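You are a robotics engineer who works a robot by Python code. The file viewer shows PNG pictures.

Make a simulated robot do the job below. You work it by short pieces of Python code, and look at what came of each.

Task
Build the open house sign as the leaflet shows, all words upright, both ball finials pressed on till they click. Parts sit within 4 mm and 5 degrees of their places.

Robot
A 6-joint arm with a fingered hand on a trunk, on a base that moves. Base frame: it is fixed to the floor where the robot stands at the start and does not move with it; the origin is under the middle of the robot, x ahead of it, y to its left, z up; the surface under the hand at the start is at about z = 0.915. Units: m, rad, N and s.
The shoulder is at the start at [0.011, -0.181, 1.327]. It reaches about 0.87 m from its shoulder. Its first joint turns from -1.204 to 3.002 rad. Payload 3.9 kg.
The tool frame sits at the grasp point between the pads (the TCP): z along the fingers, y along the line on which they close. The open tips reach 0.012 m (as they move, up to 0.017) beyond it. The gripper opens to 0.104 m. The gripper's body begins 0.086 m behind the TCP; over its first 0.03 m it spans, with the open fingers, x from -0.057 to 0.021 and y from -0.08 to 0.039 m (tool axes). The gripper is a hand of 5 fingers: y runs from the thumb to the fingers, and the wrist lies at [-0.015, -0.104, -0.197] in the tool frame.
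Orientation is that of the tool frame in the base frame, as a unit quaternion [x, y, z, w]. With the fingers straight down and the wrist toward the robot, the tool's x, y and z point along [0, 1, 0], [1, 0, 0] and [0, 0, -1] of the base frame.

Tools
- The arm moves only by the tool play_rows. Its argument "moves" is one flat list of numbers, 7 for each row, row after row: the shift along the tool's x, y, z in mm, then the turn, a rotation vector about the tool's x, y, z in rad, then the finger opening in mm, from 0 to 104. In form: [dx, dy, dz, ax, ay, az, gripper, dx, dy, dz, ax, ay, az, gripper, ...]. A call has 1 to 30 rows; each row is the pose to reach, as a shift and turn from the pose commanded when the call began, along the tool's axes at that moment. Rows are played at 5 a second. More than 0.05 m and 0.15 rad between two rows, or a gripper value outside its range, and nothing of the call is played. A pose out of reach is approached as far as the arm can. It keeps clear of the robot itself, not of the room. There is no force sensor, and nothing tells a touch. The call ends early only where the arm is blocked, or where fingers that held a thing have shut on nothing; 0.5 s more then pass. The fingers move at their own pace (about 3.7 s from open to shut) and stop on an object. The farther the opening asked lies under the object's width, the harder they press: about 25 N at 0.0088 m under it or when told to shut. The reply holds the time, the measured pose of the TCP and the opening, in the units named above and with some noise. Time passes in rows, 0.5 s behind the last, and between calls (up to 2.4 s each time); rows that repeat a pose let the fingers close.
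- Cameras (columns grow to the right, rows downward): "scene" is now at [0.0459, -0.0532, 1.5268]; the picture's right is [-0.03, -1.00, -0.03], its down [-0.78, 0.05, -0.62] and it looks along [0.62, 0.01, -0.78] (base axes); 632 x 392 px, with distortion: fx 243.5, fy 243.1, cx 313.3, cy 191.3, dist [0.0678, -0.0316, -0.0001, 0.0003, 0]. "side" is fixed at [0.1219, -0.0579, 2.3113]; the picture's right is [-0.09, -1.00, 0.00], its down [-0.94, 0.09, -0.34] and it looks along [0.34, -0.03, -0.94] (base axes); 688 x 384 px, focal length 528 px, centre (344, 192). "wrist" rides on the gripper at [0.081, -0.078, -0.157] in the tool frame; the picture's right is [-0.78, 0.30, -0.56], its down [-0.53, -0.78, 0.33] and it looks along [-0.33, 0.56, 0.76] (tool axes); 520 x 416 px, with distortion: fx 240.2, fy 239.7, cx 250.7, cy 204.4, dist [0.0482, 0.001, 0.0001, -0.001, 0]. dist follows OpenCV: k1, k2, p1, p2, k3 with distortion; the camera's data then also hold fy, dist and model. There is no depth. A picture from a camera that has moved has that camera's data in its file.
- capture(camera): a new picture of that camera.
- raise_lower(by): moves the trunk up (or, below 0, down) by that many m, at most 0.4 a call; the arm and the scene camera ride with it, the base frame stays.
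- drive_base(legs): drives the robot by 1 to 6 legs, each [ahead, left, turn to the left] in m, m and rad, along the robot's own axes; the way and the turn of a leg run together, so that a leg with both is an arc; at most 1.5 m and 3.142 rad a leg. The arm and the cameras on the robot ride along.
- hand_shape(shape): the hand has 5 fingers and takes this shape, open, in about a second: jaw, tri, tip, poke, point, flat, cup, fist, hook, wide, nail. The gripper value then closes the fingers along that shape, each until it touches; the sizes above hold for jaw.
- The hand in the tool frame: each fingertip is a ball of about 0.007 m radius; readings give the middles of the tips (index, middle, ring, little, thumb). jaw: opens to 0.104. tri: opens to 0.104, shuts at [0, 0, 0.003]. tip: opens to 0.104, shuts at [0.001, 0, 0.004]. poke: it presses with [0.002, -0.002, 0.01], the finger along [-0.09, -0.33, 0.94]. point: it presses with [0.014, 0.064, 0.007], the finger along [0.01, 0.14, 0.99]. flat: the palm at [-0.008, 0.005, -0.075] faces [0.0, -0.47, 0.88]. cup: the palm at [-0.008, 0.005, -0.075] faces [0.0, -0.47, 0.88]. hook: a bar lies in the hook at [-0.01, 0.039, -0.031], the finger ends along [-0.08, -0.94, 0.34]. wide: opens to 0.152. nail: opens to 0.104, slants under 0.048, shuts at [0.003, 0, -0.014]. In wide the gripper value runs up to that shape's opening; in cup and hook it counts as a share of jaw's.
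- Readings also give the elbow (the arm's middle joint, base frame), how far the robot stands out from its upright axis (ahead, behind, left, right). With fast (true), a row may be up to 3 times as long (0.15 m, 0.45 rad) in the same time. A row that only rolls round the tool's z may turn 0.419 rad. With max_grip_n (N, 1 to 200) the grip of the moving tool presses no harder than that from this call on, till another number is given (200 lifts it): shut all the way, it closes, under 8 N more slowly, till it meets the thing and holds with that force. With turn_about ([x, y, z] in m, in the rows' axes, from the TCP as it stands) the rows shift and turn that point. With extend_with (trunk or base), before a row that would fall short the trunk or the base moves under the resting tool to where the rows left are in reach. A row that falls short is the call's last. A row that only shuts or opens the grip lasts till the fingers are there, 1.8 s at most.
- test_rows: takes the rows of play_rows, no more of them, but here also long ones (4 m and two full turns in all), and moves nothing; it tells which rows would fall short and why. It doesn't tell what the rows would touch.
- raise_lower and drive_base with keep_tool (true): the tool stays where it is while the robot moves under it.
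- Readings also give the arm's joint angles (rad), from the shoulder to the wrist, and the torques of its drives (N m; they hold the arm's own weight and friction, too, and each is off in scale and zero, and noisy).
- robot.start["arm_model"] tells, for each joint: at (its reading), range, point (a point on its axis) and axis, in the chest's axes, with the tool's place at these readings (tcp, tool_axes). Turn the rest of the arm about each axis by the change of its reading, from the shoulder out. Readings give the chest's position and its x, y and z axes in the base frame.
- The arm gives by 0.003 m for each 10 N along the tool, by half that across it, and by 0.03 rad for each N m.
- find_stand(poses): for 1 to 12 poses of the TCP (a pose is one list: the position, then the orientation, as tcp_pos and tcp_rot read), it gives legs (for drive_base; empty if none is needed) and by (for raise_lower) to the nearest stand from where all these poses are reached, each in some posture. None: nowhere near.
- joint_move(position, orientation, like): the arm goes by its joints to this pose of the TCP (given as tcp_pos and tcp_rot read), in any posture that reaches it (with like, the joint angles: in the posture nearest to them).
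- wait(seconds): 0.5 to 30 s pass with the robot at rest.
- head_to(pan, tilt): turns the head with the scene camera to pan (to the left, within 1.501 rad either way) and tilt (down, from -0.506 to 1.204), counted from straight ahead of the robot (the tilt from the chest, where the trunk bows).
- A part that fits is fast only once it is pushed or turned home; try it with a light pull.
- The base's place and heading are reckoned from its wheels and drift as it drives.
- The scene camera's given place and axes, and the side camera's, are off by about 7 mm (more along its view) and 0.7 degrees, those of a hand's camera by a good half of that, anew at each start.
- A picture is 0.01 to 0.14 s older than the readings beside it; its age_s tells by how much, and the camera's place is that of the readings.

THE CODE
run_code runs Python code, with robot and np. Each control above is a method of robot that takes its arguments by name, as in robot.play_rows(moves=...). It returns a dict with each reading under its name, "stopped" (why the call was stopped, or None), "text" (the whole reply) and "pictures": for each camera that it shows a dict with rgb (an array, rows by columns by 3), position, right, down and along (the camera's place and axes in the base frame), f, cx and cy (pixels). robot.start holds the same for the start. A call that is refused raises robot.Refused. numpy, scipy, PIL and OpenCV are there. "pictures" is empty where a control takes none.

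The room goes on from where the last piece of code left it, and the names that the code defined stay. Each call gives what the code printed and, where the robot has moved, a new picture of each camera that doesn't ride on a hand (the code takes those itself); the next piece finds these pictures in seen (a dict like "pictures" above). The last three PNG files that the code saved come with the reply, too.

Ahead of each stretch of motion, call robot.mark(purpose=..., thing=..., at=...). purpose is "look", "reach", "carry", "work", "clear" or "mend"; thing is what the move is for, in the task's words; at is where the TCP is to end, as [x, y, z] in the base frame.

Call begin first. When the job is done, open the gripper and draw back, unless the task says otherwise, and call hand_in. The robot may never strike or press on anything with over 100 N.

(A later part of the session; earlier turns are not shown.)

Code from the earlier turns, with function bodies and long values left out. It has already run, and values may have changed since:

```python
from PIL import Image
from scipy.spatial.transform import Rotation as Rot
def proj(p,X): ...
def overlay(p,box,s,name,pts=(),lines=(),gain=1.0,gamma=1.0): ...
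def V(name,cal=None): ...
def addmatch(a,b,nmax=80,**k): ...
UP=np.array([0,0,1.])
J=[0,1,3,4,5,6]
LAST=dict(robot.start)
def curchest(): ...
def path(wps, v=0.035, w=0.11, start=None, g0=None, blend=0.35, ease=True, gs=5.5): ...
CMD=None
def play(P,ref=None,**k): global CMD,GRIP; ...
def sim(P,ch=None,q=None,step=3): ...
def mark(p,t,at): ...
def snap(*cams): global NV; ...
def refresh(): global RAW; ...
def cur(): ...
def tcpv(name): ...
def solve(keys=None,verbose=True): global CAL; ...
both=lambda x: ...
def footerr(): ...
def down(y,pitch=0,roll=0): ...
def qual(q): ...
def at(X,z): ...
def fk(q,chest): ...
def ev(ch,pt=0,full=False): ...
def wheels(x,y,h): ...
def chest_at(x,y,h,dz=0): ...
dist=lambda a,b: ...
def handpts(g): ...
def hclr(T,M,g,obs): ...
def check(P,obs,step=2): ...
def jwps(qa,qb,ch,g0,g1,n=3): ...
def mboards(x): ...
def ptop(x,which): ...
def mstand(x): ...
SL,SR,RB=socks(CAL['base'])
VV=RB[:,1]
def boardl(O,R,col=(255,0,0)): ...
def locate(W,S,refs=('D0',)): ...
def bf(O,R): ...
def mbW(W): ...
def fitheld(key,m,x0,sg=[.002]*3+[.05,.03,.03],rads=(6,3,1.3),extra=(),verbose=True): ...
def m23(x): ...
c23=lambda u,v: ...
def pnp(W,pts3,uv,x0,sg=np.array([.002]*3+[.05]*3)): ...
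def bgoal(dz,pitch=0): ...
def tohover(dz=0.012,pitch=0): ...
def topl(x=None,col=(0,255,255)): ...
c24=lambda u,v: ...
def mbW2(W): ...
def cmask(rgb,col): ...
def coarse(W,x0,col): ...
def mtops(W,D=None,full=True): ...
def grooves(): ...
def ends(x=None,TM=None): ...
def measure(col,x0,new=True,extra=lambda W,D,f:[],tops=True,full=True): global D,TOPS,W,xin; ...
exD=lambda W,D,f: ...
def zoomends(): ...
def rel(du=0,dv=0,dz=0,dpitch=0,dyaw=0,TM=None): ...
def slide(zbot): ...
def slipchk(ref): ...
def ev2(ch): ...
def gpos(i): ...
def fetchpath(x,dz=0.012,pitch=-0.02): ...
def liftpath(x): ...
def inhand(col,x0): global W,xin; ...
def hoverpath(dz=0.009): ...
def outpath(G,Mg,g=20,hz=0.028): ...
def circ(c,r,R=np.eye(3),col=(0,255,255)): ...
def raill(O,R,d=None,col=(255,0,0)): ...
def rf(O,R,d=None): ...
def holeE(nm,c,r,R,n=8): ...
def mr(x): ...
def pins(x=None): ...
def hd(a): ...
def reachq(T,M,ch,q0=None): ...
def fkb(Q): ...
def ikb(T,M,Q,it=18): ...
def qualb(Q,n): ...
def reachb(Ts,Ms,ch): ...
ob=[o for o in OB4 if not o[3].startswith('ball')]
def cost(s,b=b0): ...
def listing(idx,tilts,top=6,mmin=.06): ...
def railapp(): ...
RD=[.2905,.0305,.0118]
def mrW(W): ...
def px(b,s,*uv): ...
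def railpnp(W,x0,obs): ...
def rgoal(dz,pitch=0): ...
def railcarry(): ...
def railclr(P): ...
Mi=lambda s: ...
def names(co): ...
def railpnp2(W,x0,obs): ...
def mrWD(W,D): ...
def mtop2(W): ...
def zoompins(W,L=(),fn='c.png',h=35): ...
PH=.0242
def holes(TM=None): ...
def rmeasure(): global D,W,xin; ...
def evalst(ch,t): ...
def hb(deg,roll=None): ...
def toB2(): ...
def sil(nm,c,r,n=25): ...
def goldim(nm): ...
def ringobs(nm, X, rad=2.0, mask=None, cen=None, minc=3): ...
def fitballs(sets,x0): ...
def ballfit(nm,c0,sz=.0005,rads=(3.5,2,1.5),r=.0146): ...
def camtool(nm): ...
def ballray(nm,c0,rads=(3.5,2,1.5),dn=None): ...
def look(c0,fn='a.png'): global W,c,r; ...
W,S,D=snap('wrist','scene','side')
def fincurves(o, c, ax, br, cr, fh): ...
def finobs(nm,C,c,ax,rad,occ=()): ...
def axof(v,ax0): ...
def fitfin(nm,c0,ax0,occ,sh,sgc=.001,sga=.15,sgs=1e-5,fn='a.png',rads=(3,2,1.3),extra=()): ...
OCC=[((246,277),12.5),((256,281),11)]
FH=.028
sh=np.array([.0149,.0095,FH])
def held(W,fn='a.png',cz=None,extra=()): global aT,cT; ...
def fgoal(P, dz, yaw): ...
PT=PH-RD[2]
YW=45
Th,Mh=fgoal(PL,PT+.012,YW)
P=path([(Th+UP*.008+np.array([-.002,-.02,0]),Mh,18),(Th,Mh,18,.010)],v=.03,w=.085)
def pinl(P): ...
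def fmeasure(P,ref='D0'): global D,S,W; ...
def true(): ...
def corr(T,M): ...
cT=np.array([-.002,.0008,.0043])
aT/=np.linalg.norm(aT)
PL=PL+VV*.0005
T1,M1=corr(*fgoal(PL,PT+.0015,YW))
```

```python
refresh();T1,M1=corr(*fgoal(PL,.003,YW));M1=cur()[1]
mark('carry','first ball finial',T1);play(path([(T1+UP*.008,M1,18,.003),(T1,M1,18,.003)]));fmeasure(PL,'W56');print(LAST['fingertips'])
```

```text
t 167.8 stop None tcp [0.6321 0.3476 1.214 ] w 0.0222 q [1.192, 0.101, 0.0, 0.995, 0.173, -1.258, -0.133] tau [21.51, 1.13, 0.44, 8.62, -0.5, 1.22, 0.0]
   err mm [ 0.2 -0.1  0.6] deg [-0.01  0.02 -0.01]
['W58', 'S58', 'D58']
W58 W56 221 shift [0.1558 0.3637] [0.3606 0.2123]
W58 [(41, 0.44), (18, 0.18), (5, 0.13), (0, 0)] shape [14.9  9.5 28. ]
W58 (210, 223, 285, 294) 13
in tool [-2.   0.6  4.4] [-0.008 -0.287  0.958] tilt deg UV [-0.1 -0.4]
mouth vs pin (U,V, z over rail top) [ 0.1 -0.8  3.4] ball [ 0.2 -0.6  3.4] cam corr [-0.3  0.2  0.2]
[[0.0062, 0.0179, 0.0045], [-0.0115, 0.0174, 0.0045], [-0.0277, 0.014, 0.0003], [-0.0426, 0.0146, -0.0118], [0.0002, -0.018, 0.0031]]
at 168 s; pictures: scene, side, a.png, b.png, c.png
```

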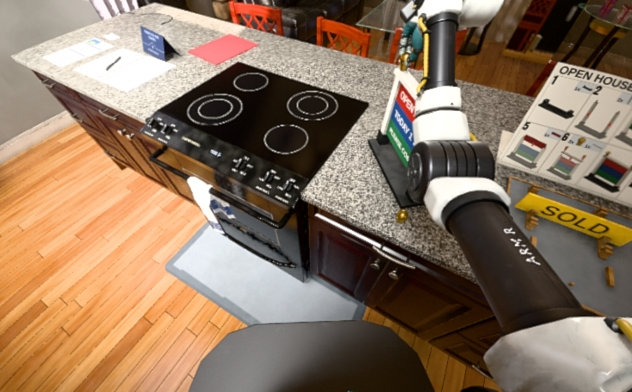

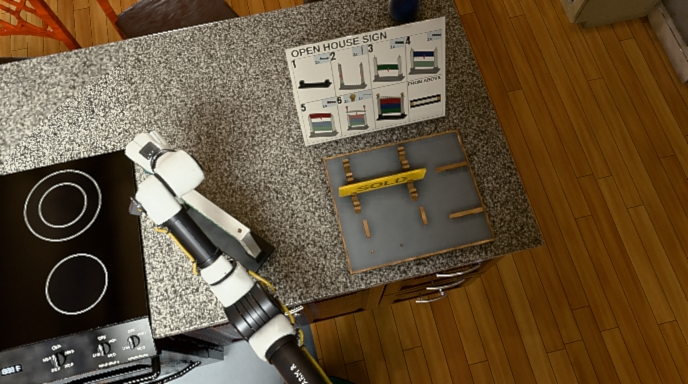

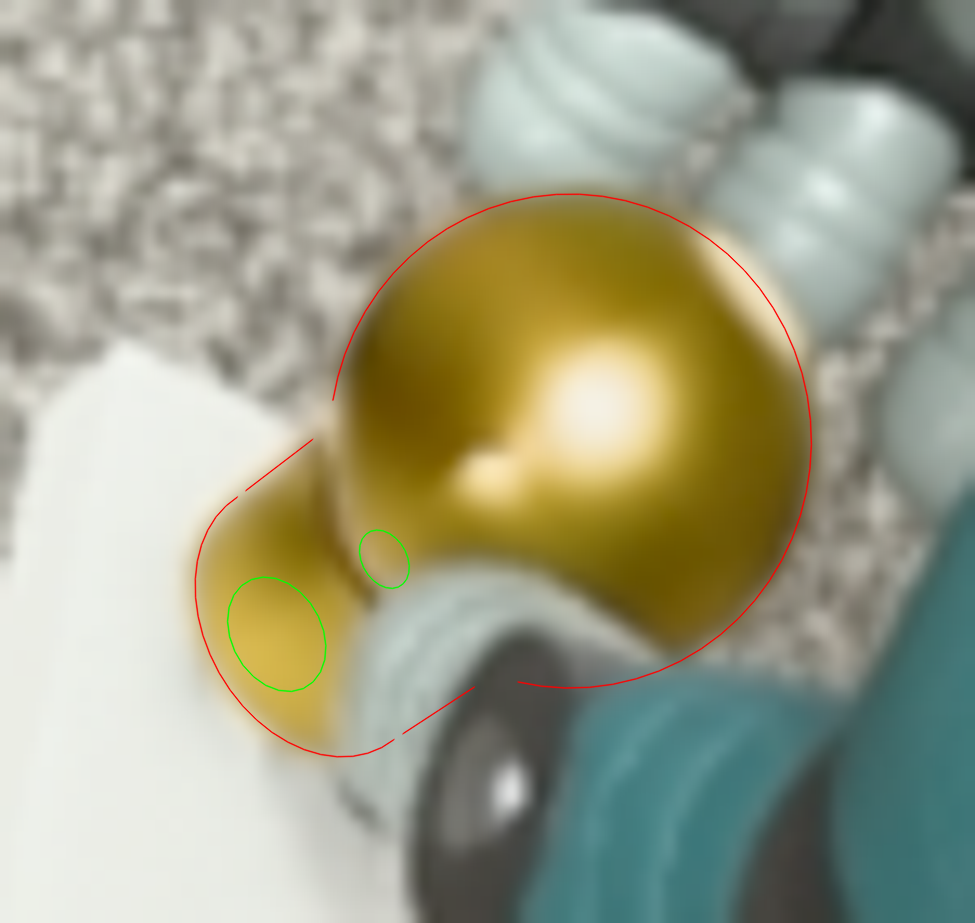

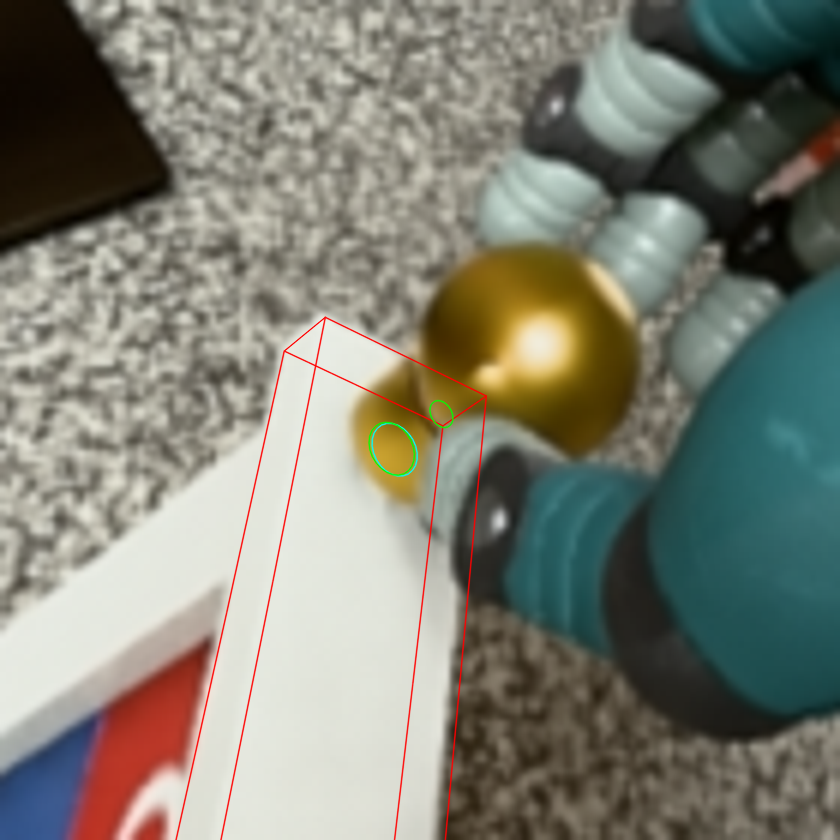

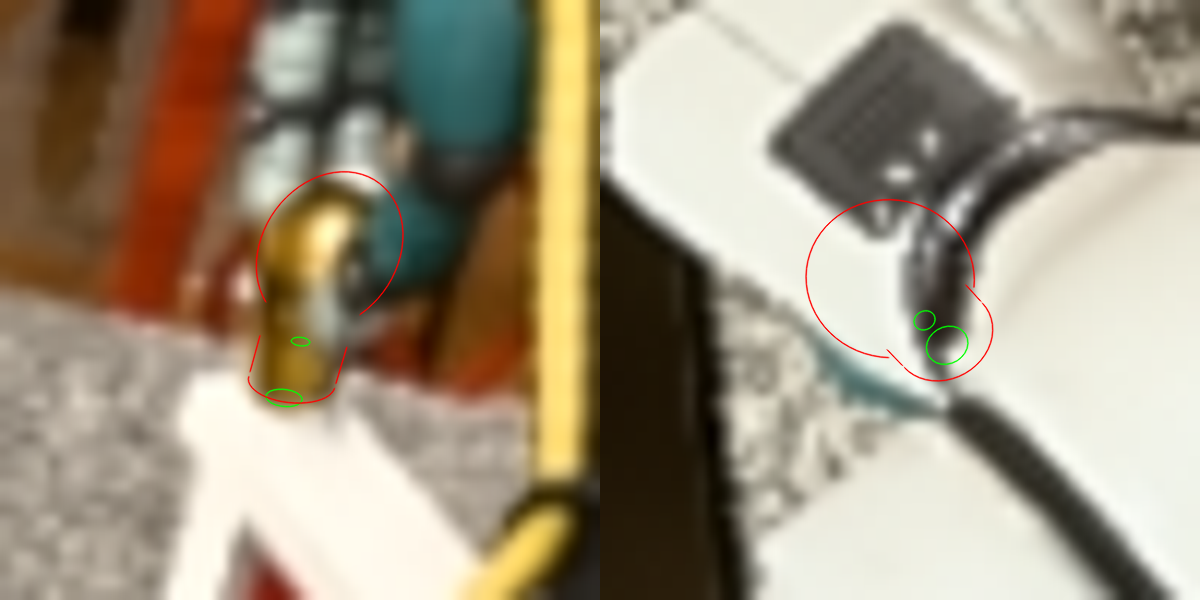

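```python
refresh();T0_,M0_=cur();tau0=np.array(LAST['joint torques']);Wpre=W
def force():
    q=np.array(LAST['joint angles']);t,m,P,A=fk(q,curchest());Jv=np.cross(A[J],t-P[J]);w=1/np.array([.8,.8,.5,.1,.1,.08])
    F=np.linalg.lstsq(Jv*w[:,None],(np.array(LAST['joint torques'])-tau0)[J]*w,rcond=None)[0];print('force by hand U,V,z',np.round(F@RB,1))
T1=T0_-UP*.009
mark('work','first ball finial',T1)
play([(T0_-UP*d_,M0_,14) for d_ in(.001,.003,.005,.007,.009)],max_grip_n=20);force();fmeasure(PL,'W56');print(LAST['fingertips'])
```

```text
t 168.9 stop None tcp [0.6319 0.3471 1.2106] w 0.0206 q [1.183, 0.101, 0.0, 0.993, 0.175, -1.241, -0.134] tau [15.98, 0.75, 0.67, 5.68, -0.4, 0.19, -0.07]
   err mm [-0.2 -0.5  5.6] deg [ 0.2  -0.36  0.03]
force by hand U,V,z [ 0.5 -0.2 -7.2]
['W59', 'S59', 'D59']
W59 W56 220 shift [0.1483 1.6917] [0.5036 0.2524]
W59 [(42, 0.43), (18, 0.14), (5, 0.05), (0, 0)] shape [14.9  9.5 28. ]
W59 (210, 223, 286, 294) 13
in tool [-2.2  1.2  4.7] [-0.003 -0.285  0.959] tilt deg UV [ 0.4 -0.3]
mouth vs pin (U,V, z over rail top) [ 1.2 -0.8 -0.1] ball [ 1.  -0.7 -0.1] cam corr [-0.1  1.   0.2]
[[0.0062, 0.0179, 0.0045], [-0.012, 0.0182, 0.0029], [-0.0277, 0.014, 0.0003], [-0.0426, 0.0146, -0.0118], [0.0006, -0.0168, 0.0036]]
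at 169 s; pictures: scene, side, a.png, b.png, c.png
```

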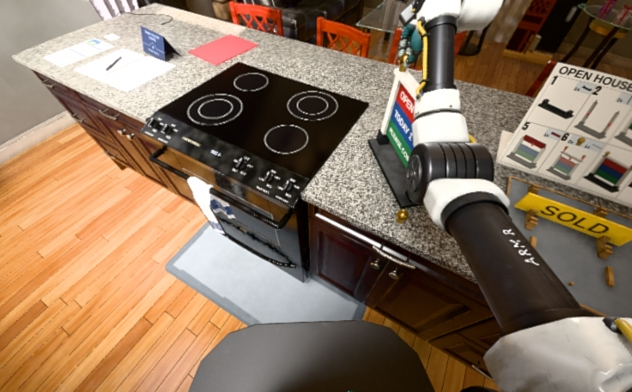

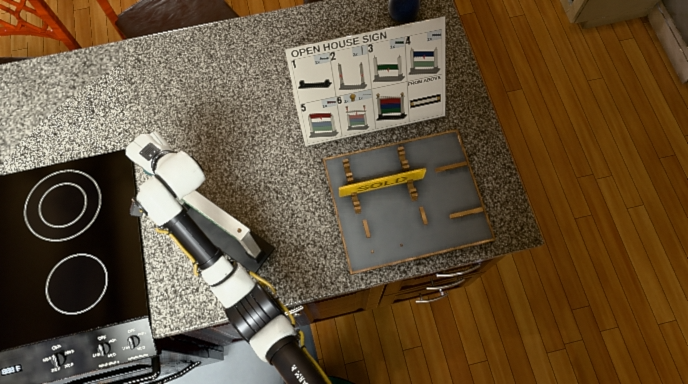

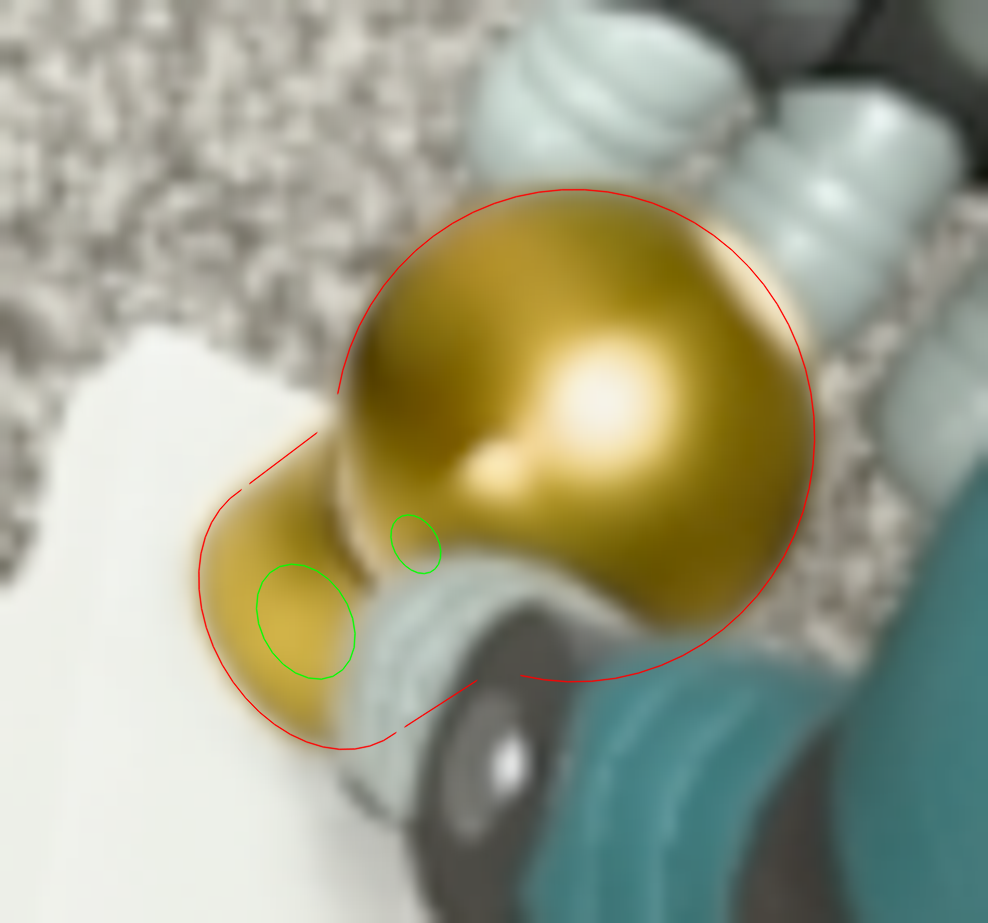

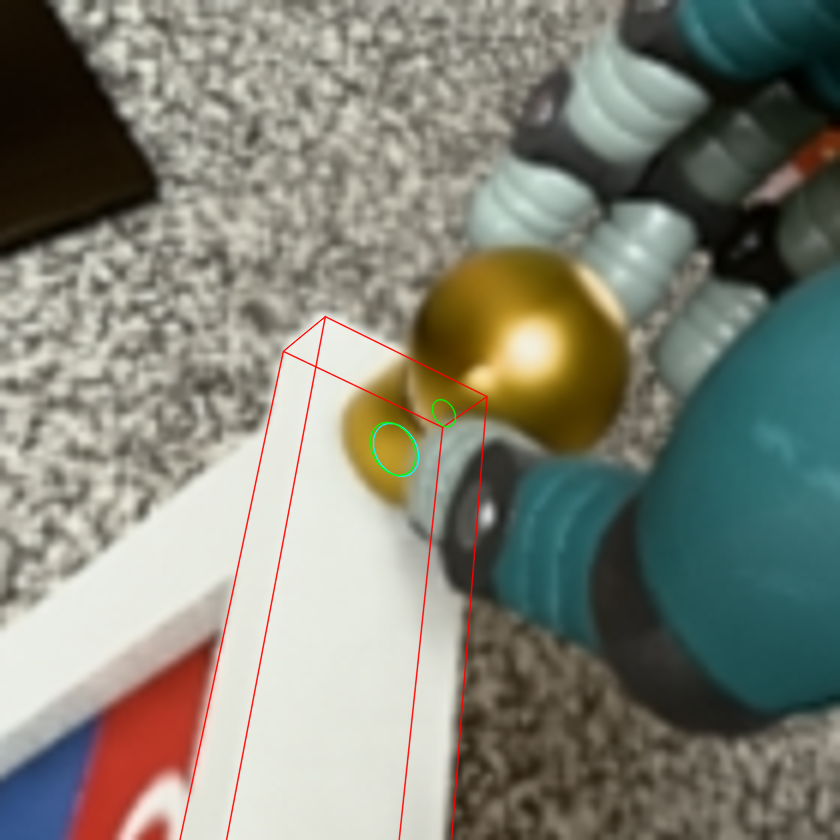

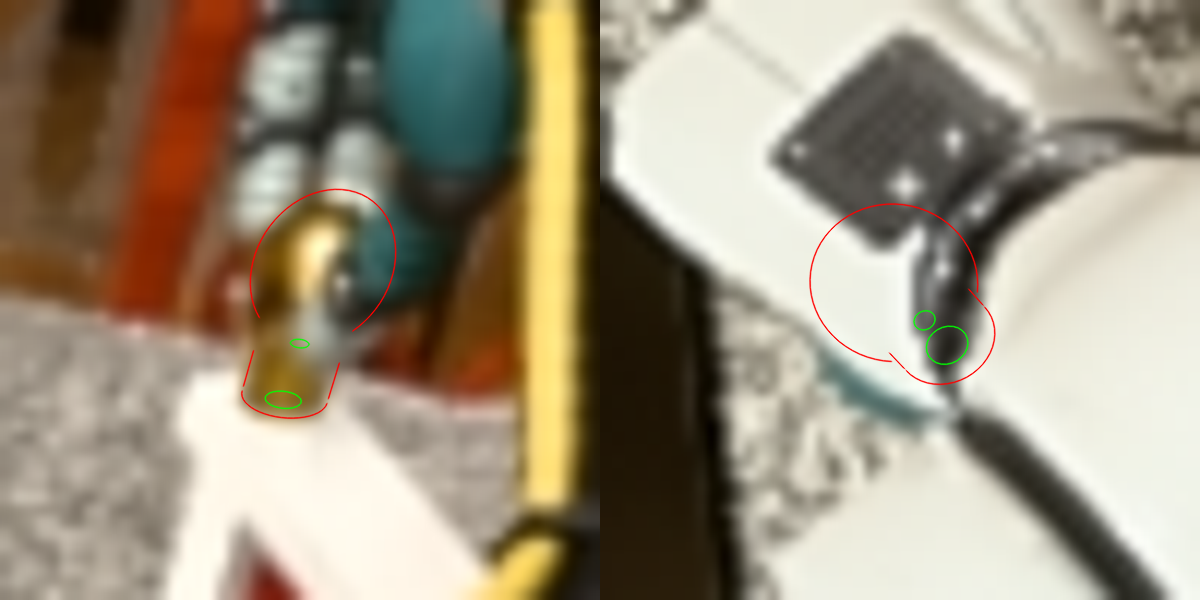

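```python
refresh();T1=T0_-UP*.018
mark('work','first ball finial',cur()[0])
play([(T0_-UP*d_,M0_,14) for d_ in(.012,.015,.018)],ref=CMD);force();fmeasure(PL,'W56');print(LAST['fingertips'])
```

```text
t 169.8 stop None tcp [0.6305 0.3459 1.2109] w 0.0217 q [1.176, 0.103, 0.0, 0.997, 0.176, -1.225, -0.136] tau [10.01, 1.1, 0.91, 1.36, -0.28, -1.45, -0.21]
   err mm [-1.6 -1.7 14.9] deg [ 0.61 -0.87 -0.03]
force by hand U,V,z [ -0.9  -0.2 -16.2]
['W60', 'S60', 'D60']
W60 W56 221 shift [0.457  2.8229] [0.3817 0.3936]
W60 [(40, 0.38), (17, 0.1), (5, 0.05), (0, 0)] shape [14.9  9.5 28. ]
W60 (211, 222, 287, 293) 13
in tool [-3.   2.6  5. ] [ 0.011 -0.318  0.948] tilt deg UV [-0.8  0.6]
mouth vs pin (U,V, z over rail top) [ 1.3 -1.2 -0.4] ball [ 1.7 -1.5 -0.4] cam corr [ 0.8  1.6 -0.5]
[[0.0064, 0.0193, 0.0041], [-0.0123, 0.019, 0.0032], [-0.0277, 0.014, 0.0003], [-0.0426, 0.0146, -0.0118], [-0.0005, -0.0169, 0.0032]]
at 170 s; pictures: scene, side, a.png, b.png, c.png
```

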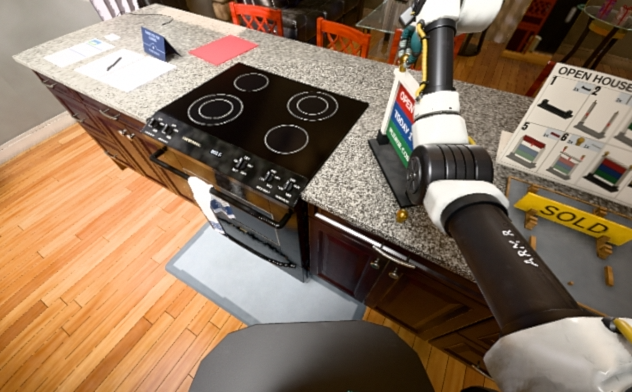

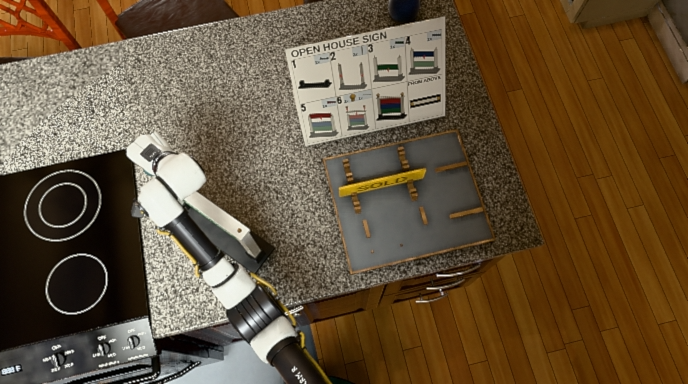

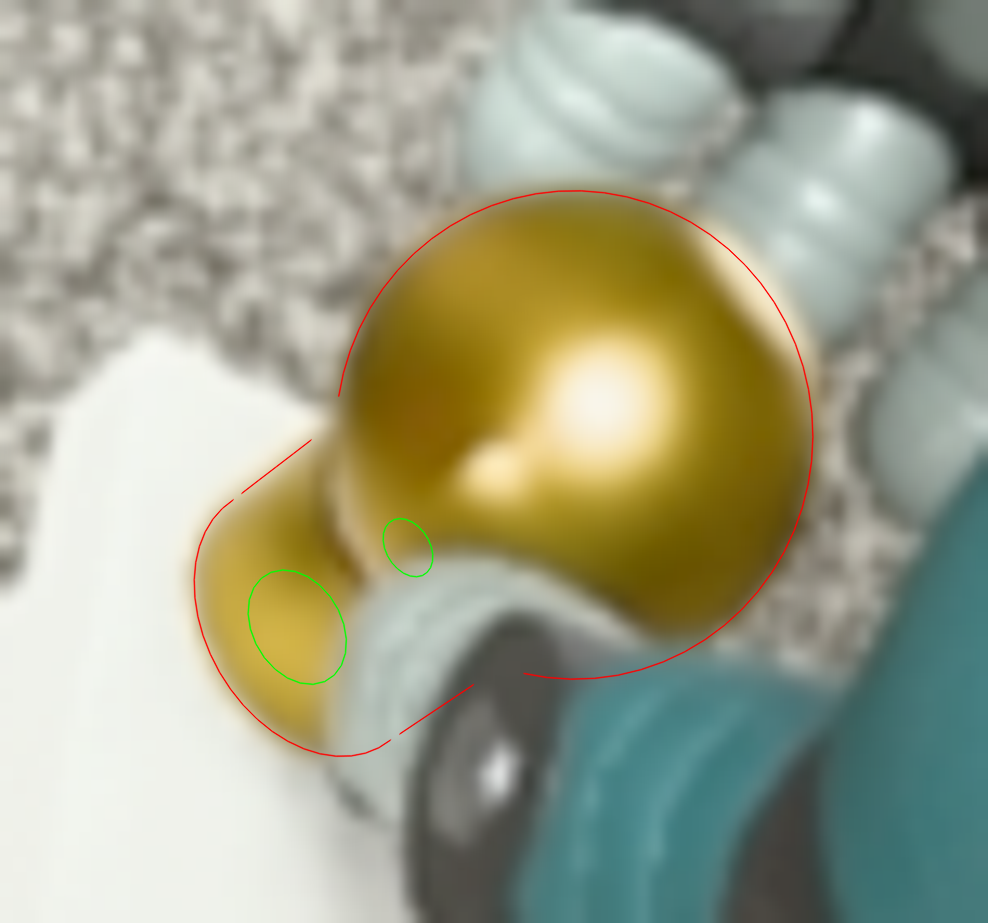

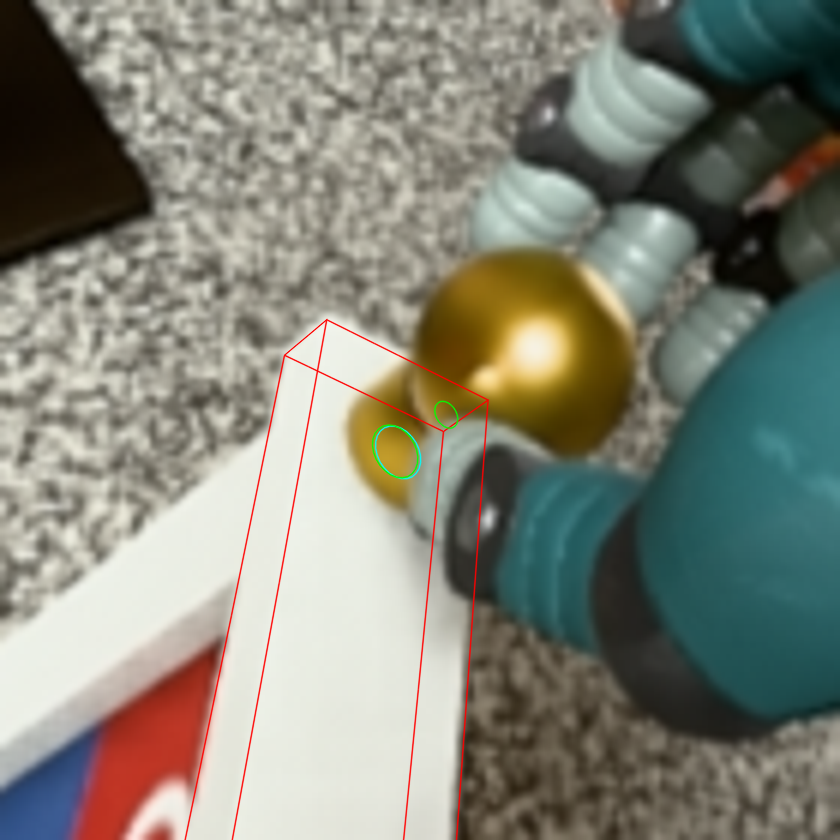

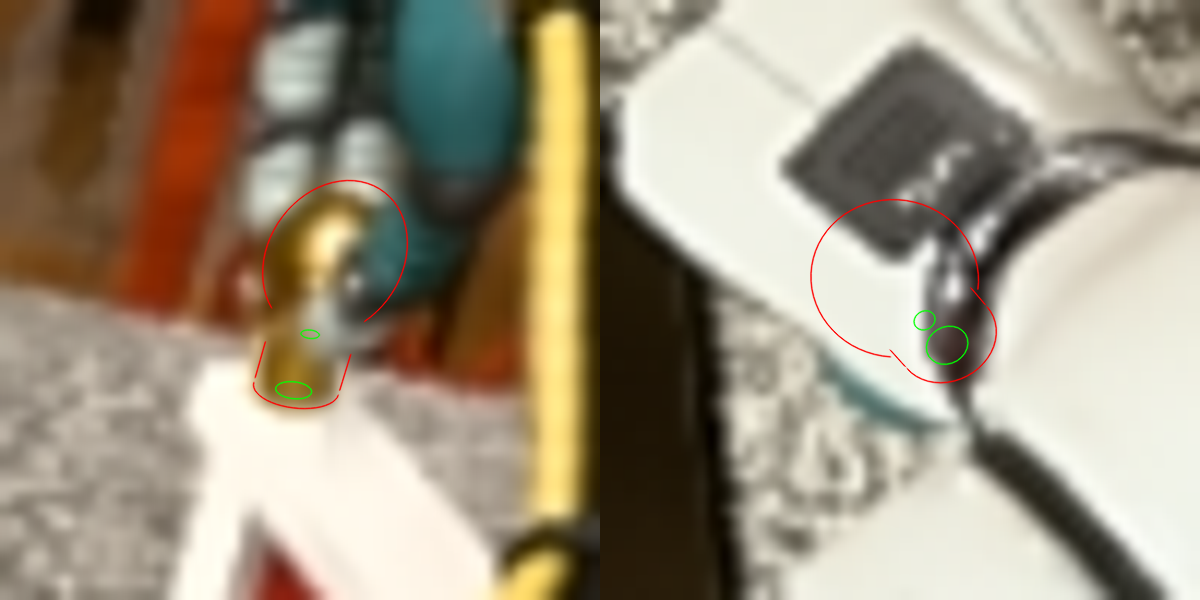

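```python
refresh();print(LAST['chest position'],LAST['chest axes'][2],LAST['robot x, y, heading'])
mark('work','first ball finial',T0_+UP*.001)
play([(T0_-UP*d_,M0_,14) for d_ in(.012,.006,.003,.001,-.001)],ref=CMD);force();fmeasure(PL,'W56');print(LAST['fingertips']);print(LAST['chest position'],LAST['chest axes'][2],LAST['robot x, y, heading'])
Image.fromarray(np.hstack([overlay(V(n),(190,225,285,320),6,None) for n in('W58','W59',W)])).save('a.png')
```

```text
[-0.1362, 0.051, 1.3251] [0.0026, 0.0003, 1.0] [-0.1207, 0.072, 0.695]
t 170.9 stop None tcp [0.6304 0.3468 1.2112] w 0.0204 q [1.189, 0.099, 0.0, 0.995, 0.173, -1.255, -0.133] tau [23.11, 1.42, -0.23, 9.37, -0.44, 1.53, 0.03]
   err mm [-1.7 -0.7 -3.8] deg [-0.15  0.06  0.09]
force by hand U,V,z [0.2 0.3 1.9]
['W61', 'S61', 'D61']
W61 W56 221 shift [1.9055 2.7095] [0.8591 0.3611]
W61 [(40, 0.37), (18, 0.12), (5, 0.12), (0, 0)] shape [14.9  9.5 28. ]
W61 (210, 223, 285, 294) 13
in tool [-2.1  0.7  4.6] [-0.01  -0.265  0.964] tilt deg UV [ 1.1 -0.6]
mouth vs pin (U,V, z over rail top) [ 1.  -0.1  0.4] ball [0.4 0.2 0.4] cam corr [0.8 1.6 0.2]
[[0.0066, 0.0174, 0.0038], [-0.0122, 0.0184, 0.0026], [-0.0277, 0.014, 0.0003], [-0.0426, 0.0146, -0.0118], [0.0002, -0.0172, 0.0032]]
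[-0.1335, 0.0521, 1.3269] [0.0057, 0.0015, 1.0] [-0.1207, 0.072, 0.695]
at 171 s; pictures: scene, side, b.png, c.png, a.png
```

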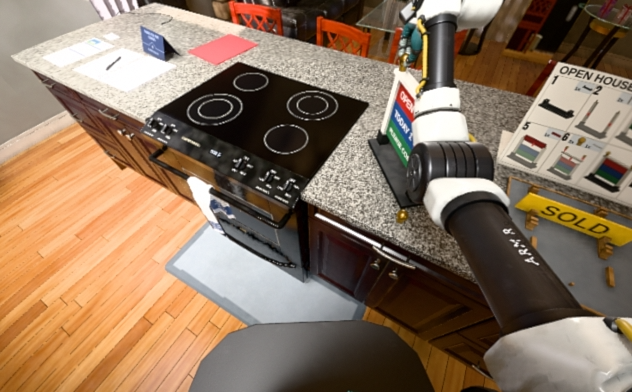

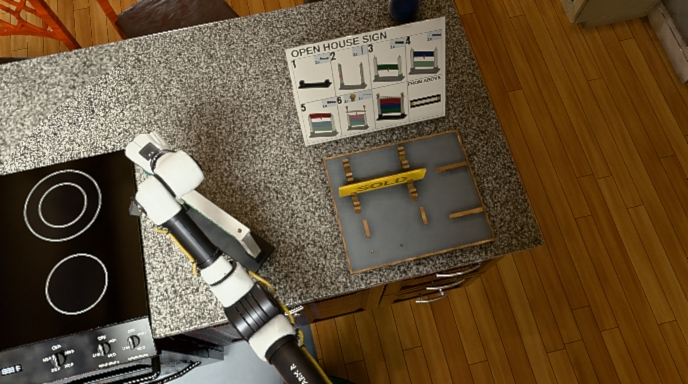

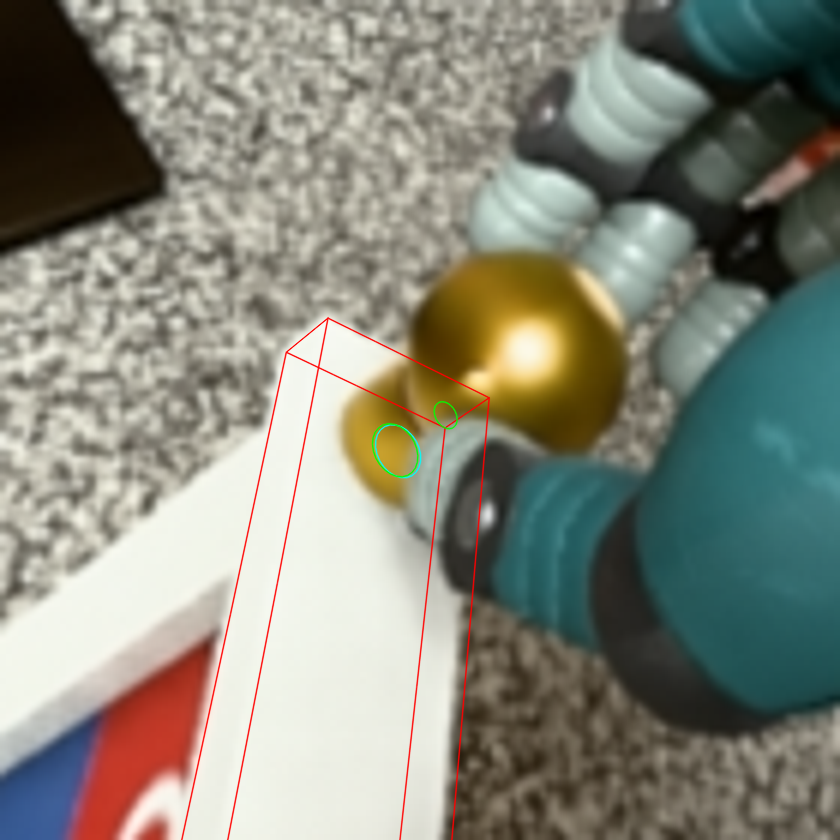

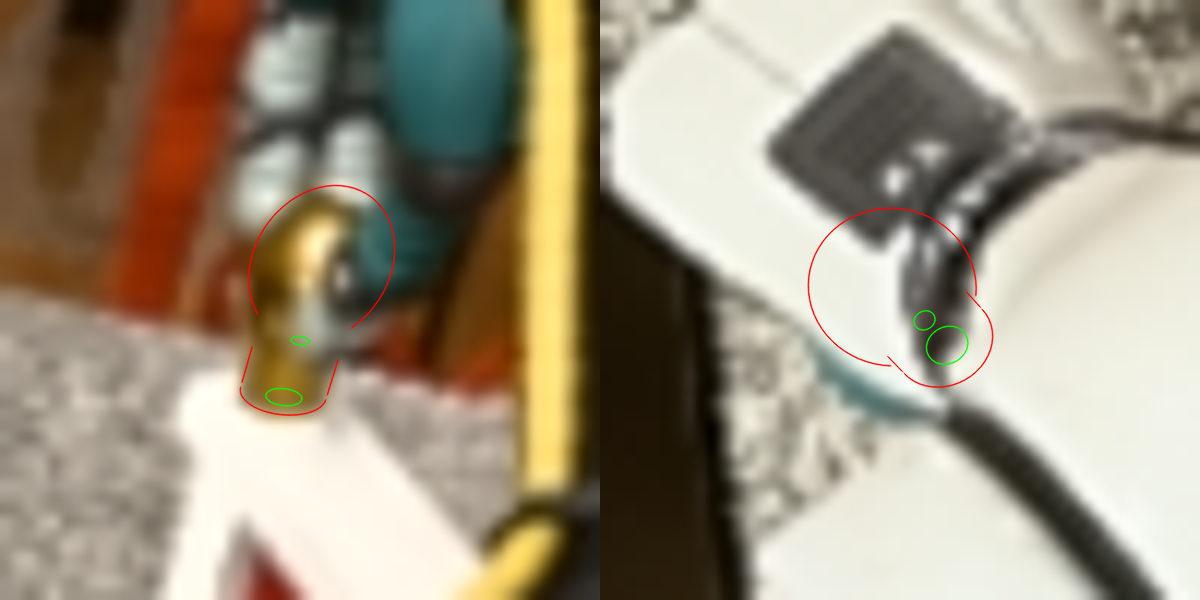

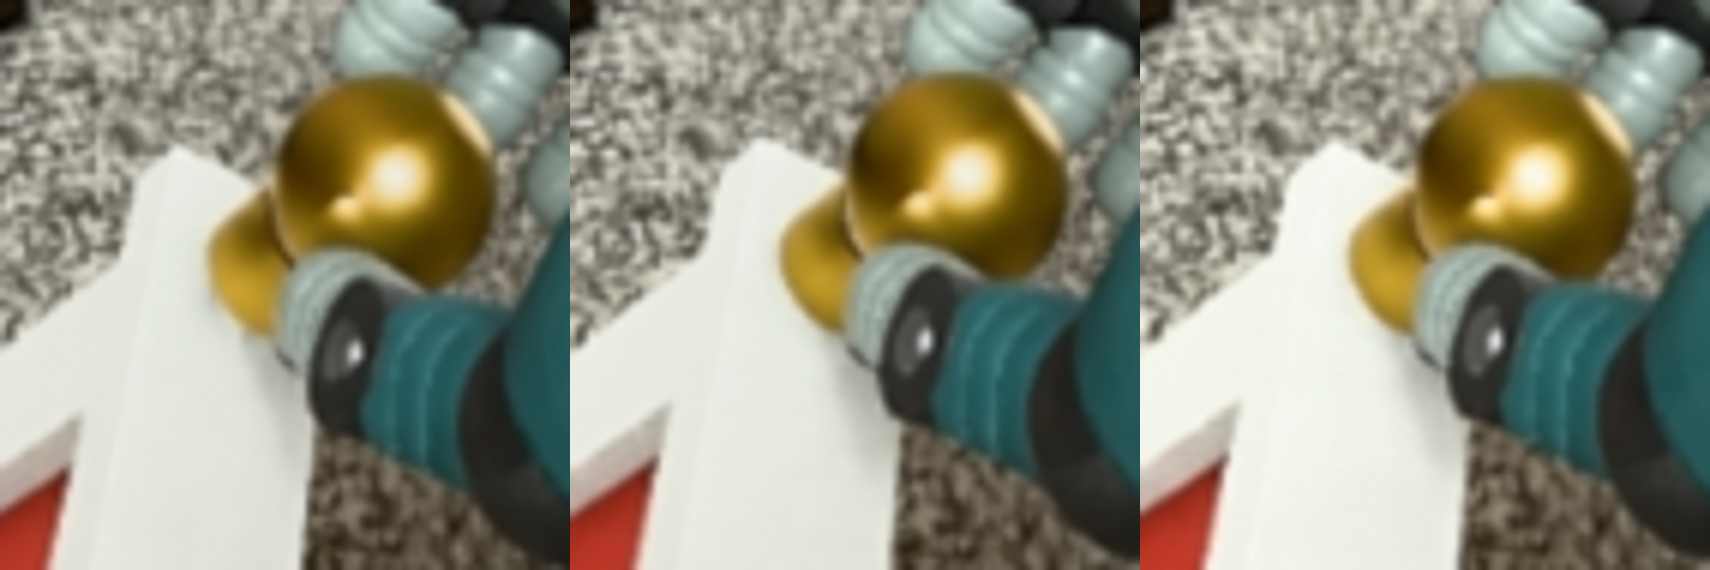

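```python
refresh()
mark('work','first ball finial',T0_+UP*.005)
play([(T0_+UP*d_,M0_,14) for d_ in(.003,.005)],ref=CMD);force();fmeasure(PL,'W56');print(LAST['fingertips']);print(LAST['chest position'],LAST['chest axes'][2],LAST['robot x, y, heading'])
Image.fromarray(np.hstack([overlay(V(n),(190,225,285,320),6,None) for n in('W58','W59',W)])).save('a.png')
Image.fromarray(np.vstack([overlay(V(n),(0,225,285,416),4,None) for n in('W59',W)])).save('c.png')
```

```text
t 171.8 stop None tcp [0.6317 0.3473 1.2167] w 0.0198 q [1.196, 0.101, 0.0, 0.998, 0.171, -1.262, -0.131] tau [23.63, 1.02, 0.5, 9.25, -0.5, 1.71, 0.02]
   err mm [-0.4 -0.3 -2.3] deg [ 0.02 -0.11 -0.04]
force by hand U,V,z [ 1.1 -0.1  2.1]
['W62', 'S62', 'D62']
W62 W56 219 shift [0.0139 1.209 ] [0.3367 0.1829]
W62 [(41, 0.42), (19, 0.12), (5, 0.19), (0, 0)] shape [14.9  9.5 28. ]
W62 (209, 223, 285, 294) 13
in tool [-1.6  0.2  4.7] [-0.009 -0.266  0.964] tilt deg UV [ 1.2 -0.6]
mouth vs pin (U,V, z over rail top) [ 0.5 -0.2  5.6] ball [-0.1  0.2  5.6] cam corr [-0.1  0.7  0.1]
[[0.0073, 0.0183, 0.0043], [-0.0119, 0.0178, 0.0038], [-0.0277, 0.014, 0.0003], [-0.0426, 0.0146, -0.0118], [0.0006, -0.0182, 0.0025]]
[-0.1334, 0.0521, 1.327] [0.0058, 0.0015, 1.0] [-0.1207, 0.072, 0.695]
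at 172 s; pictures: scene, side, b.png, a.png, c.png
```

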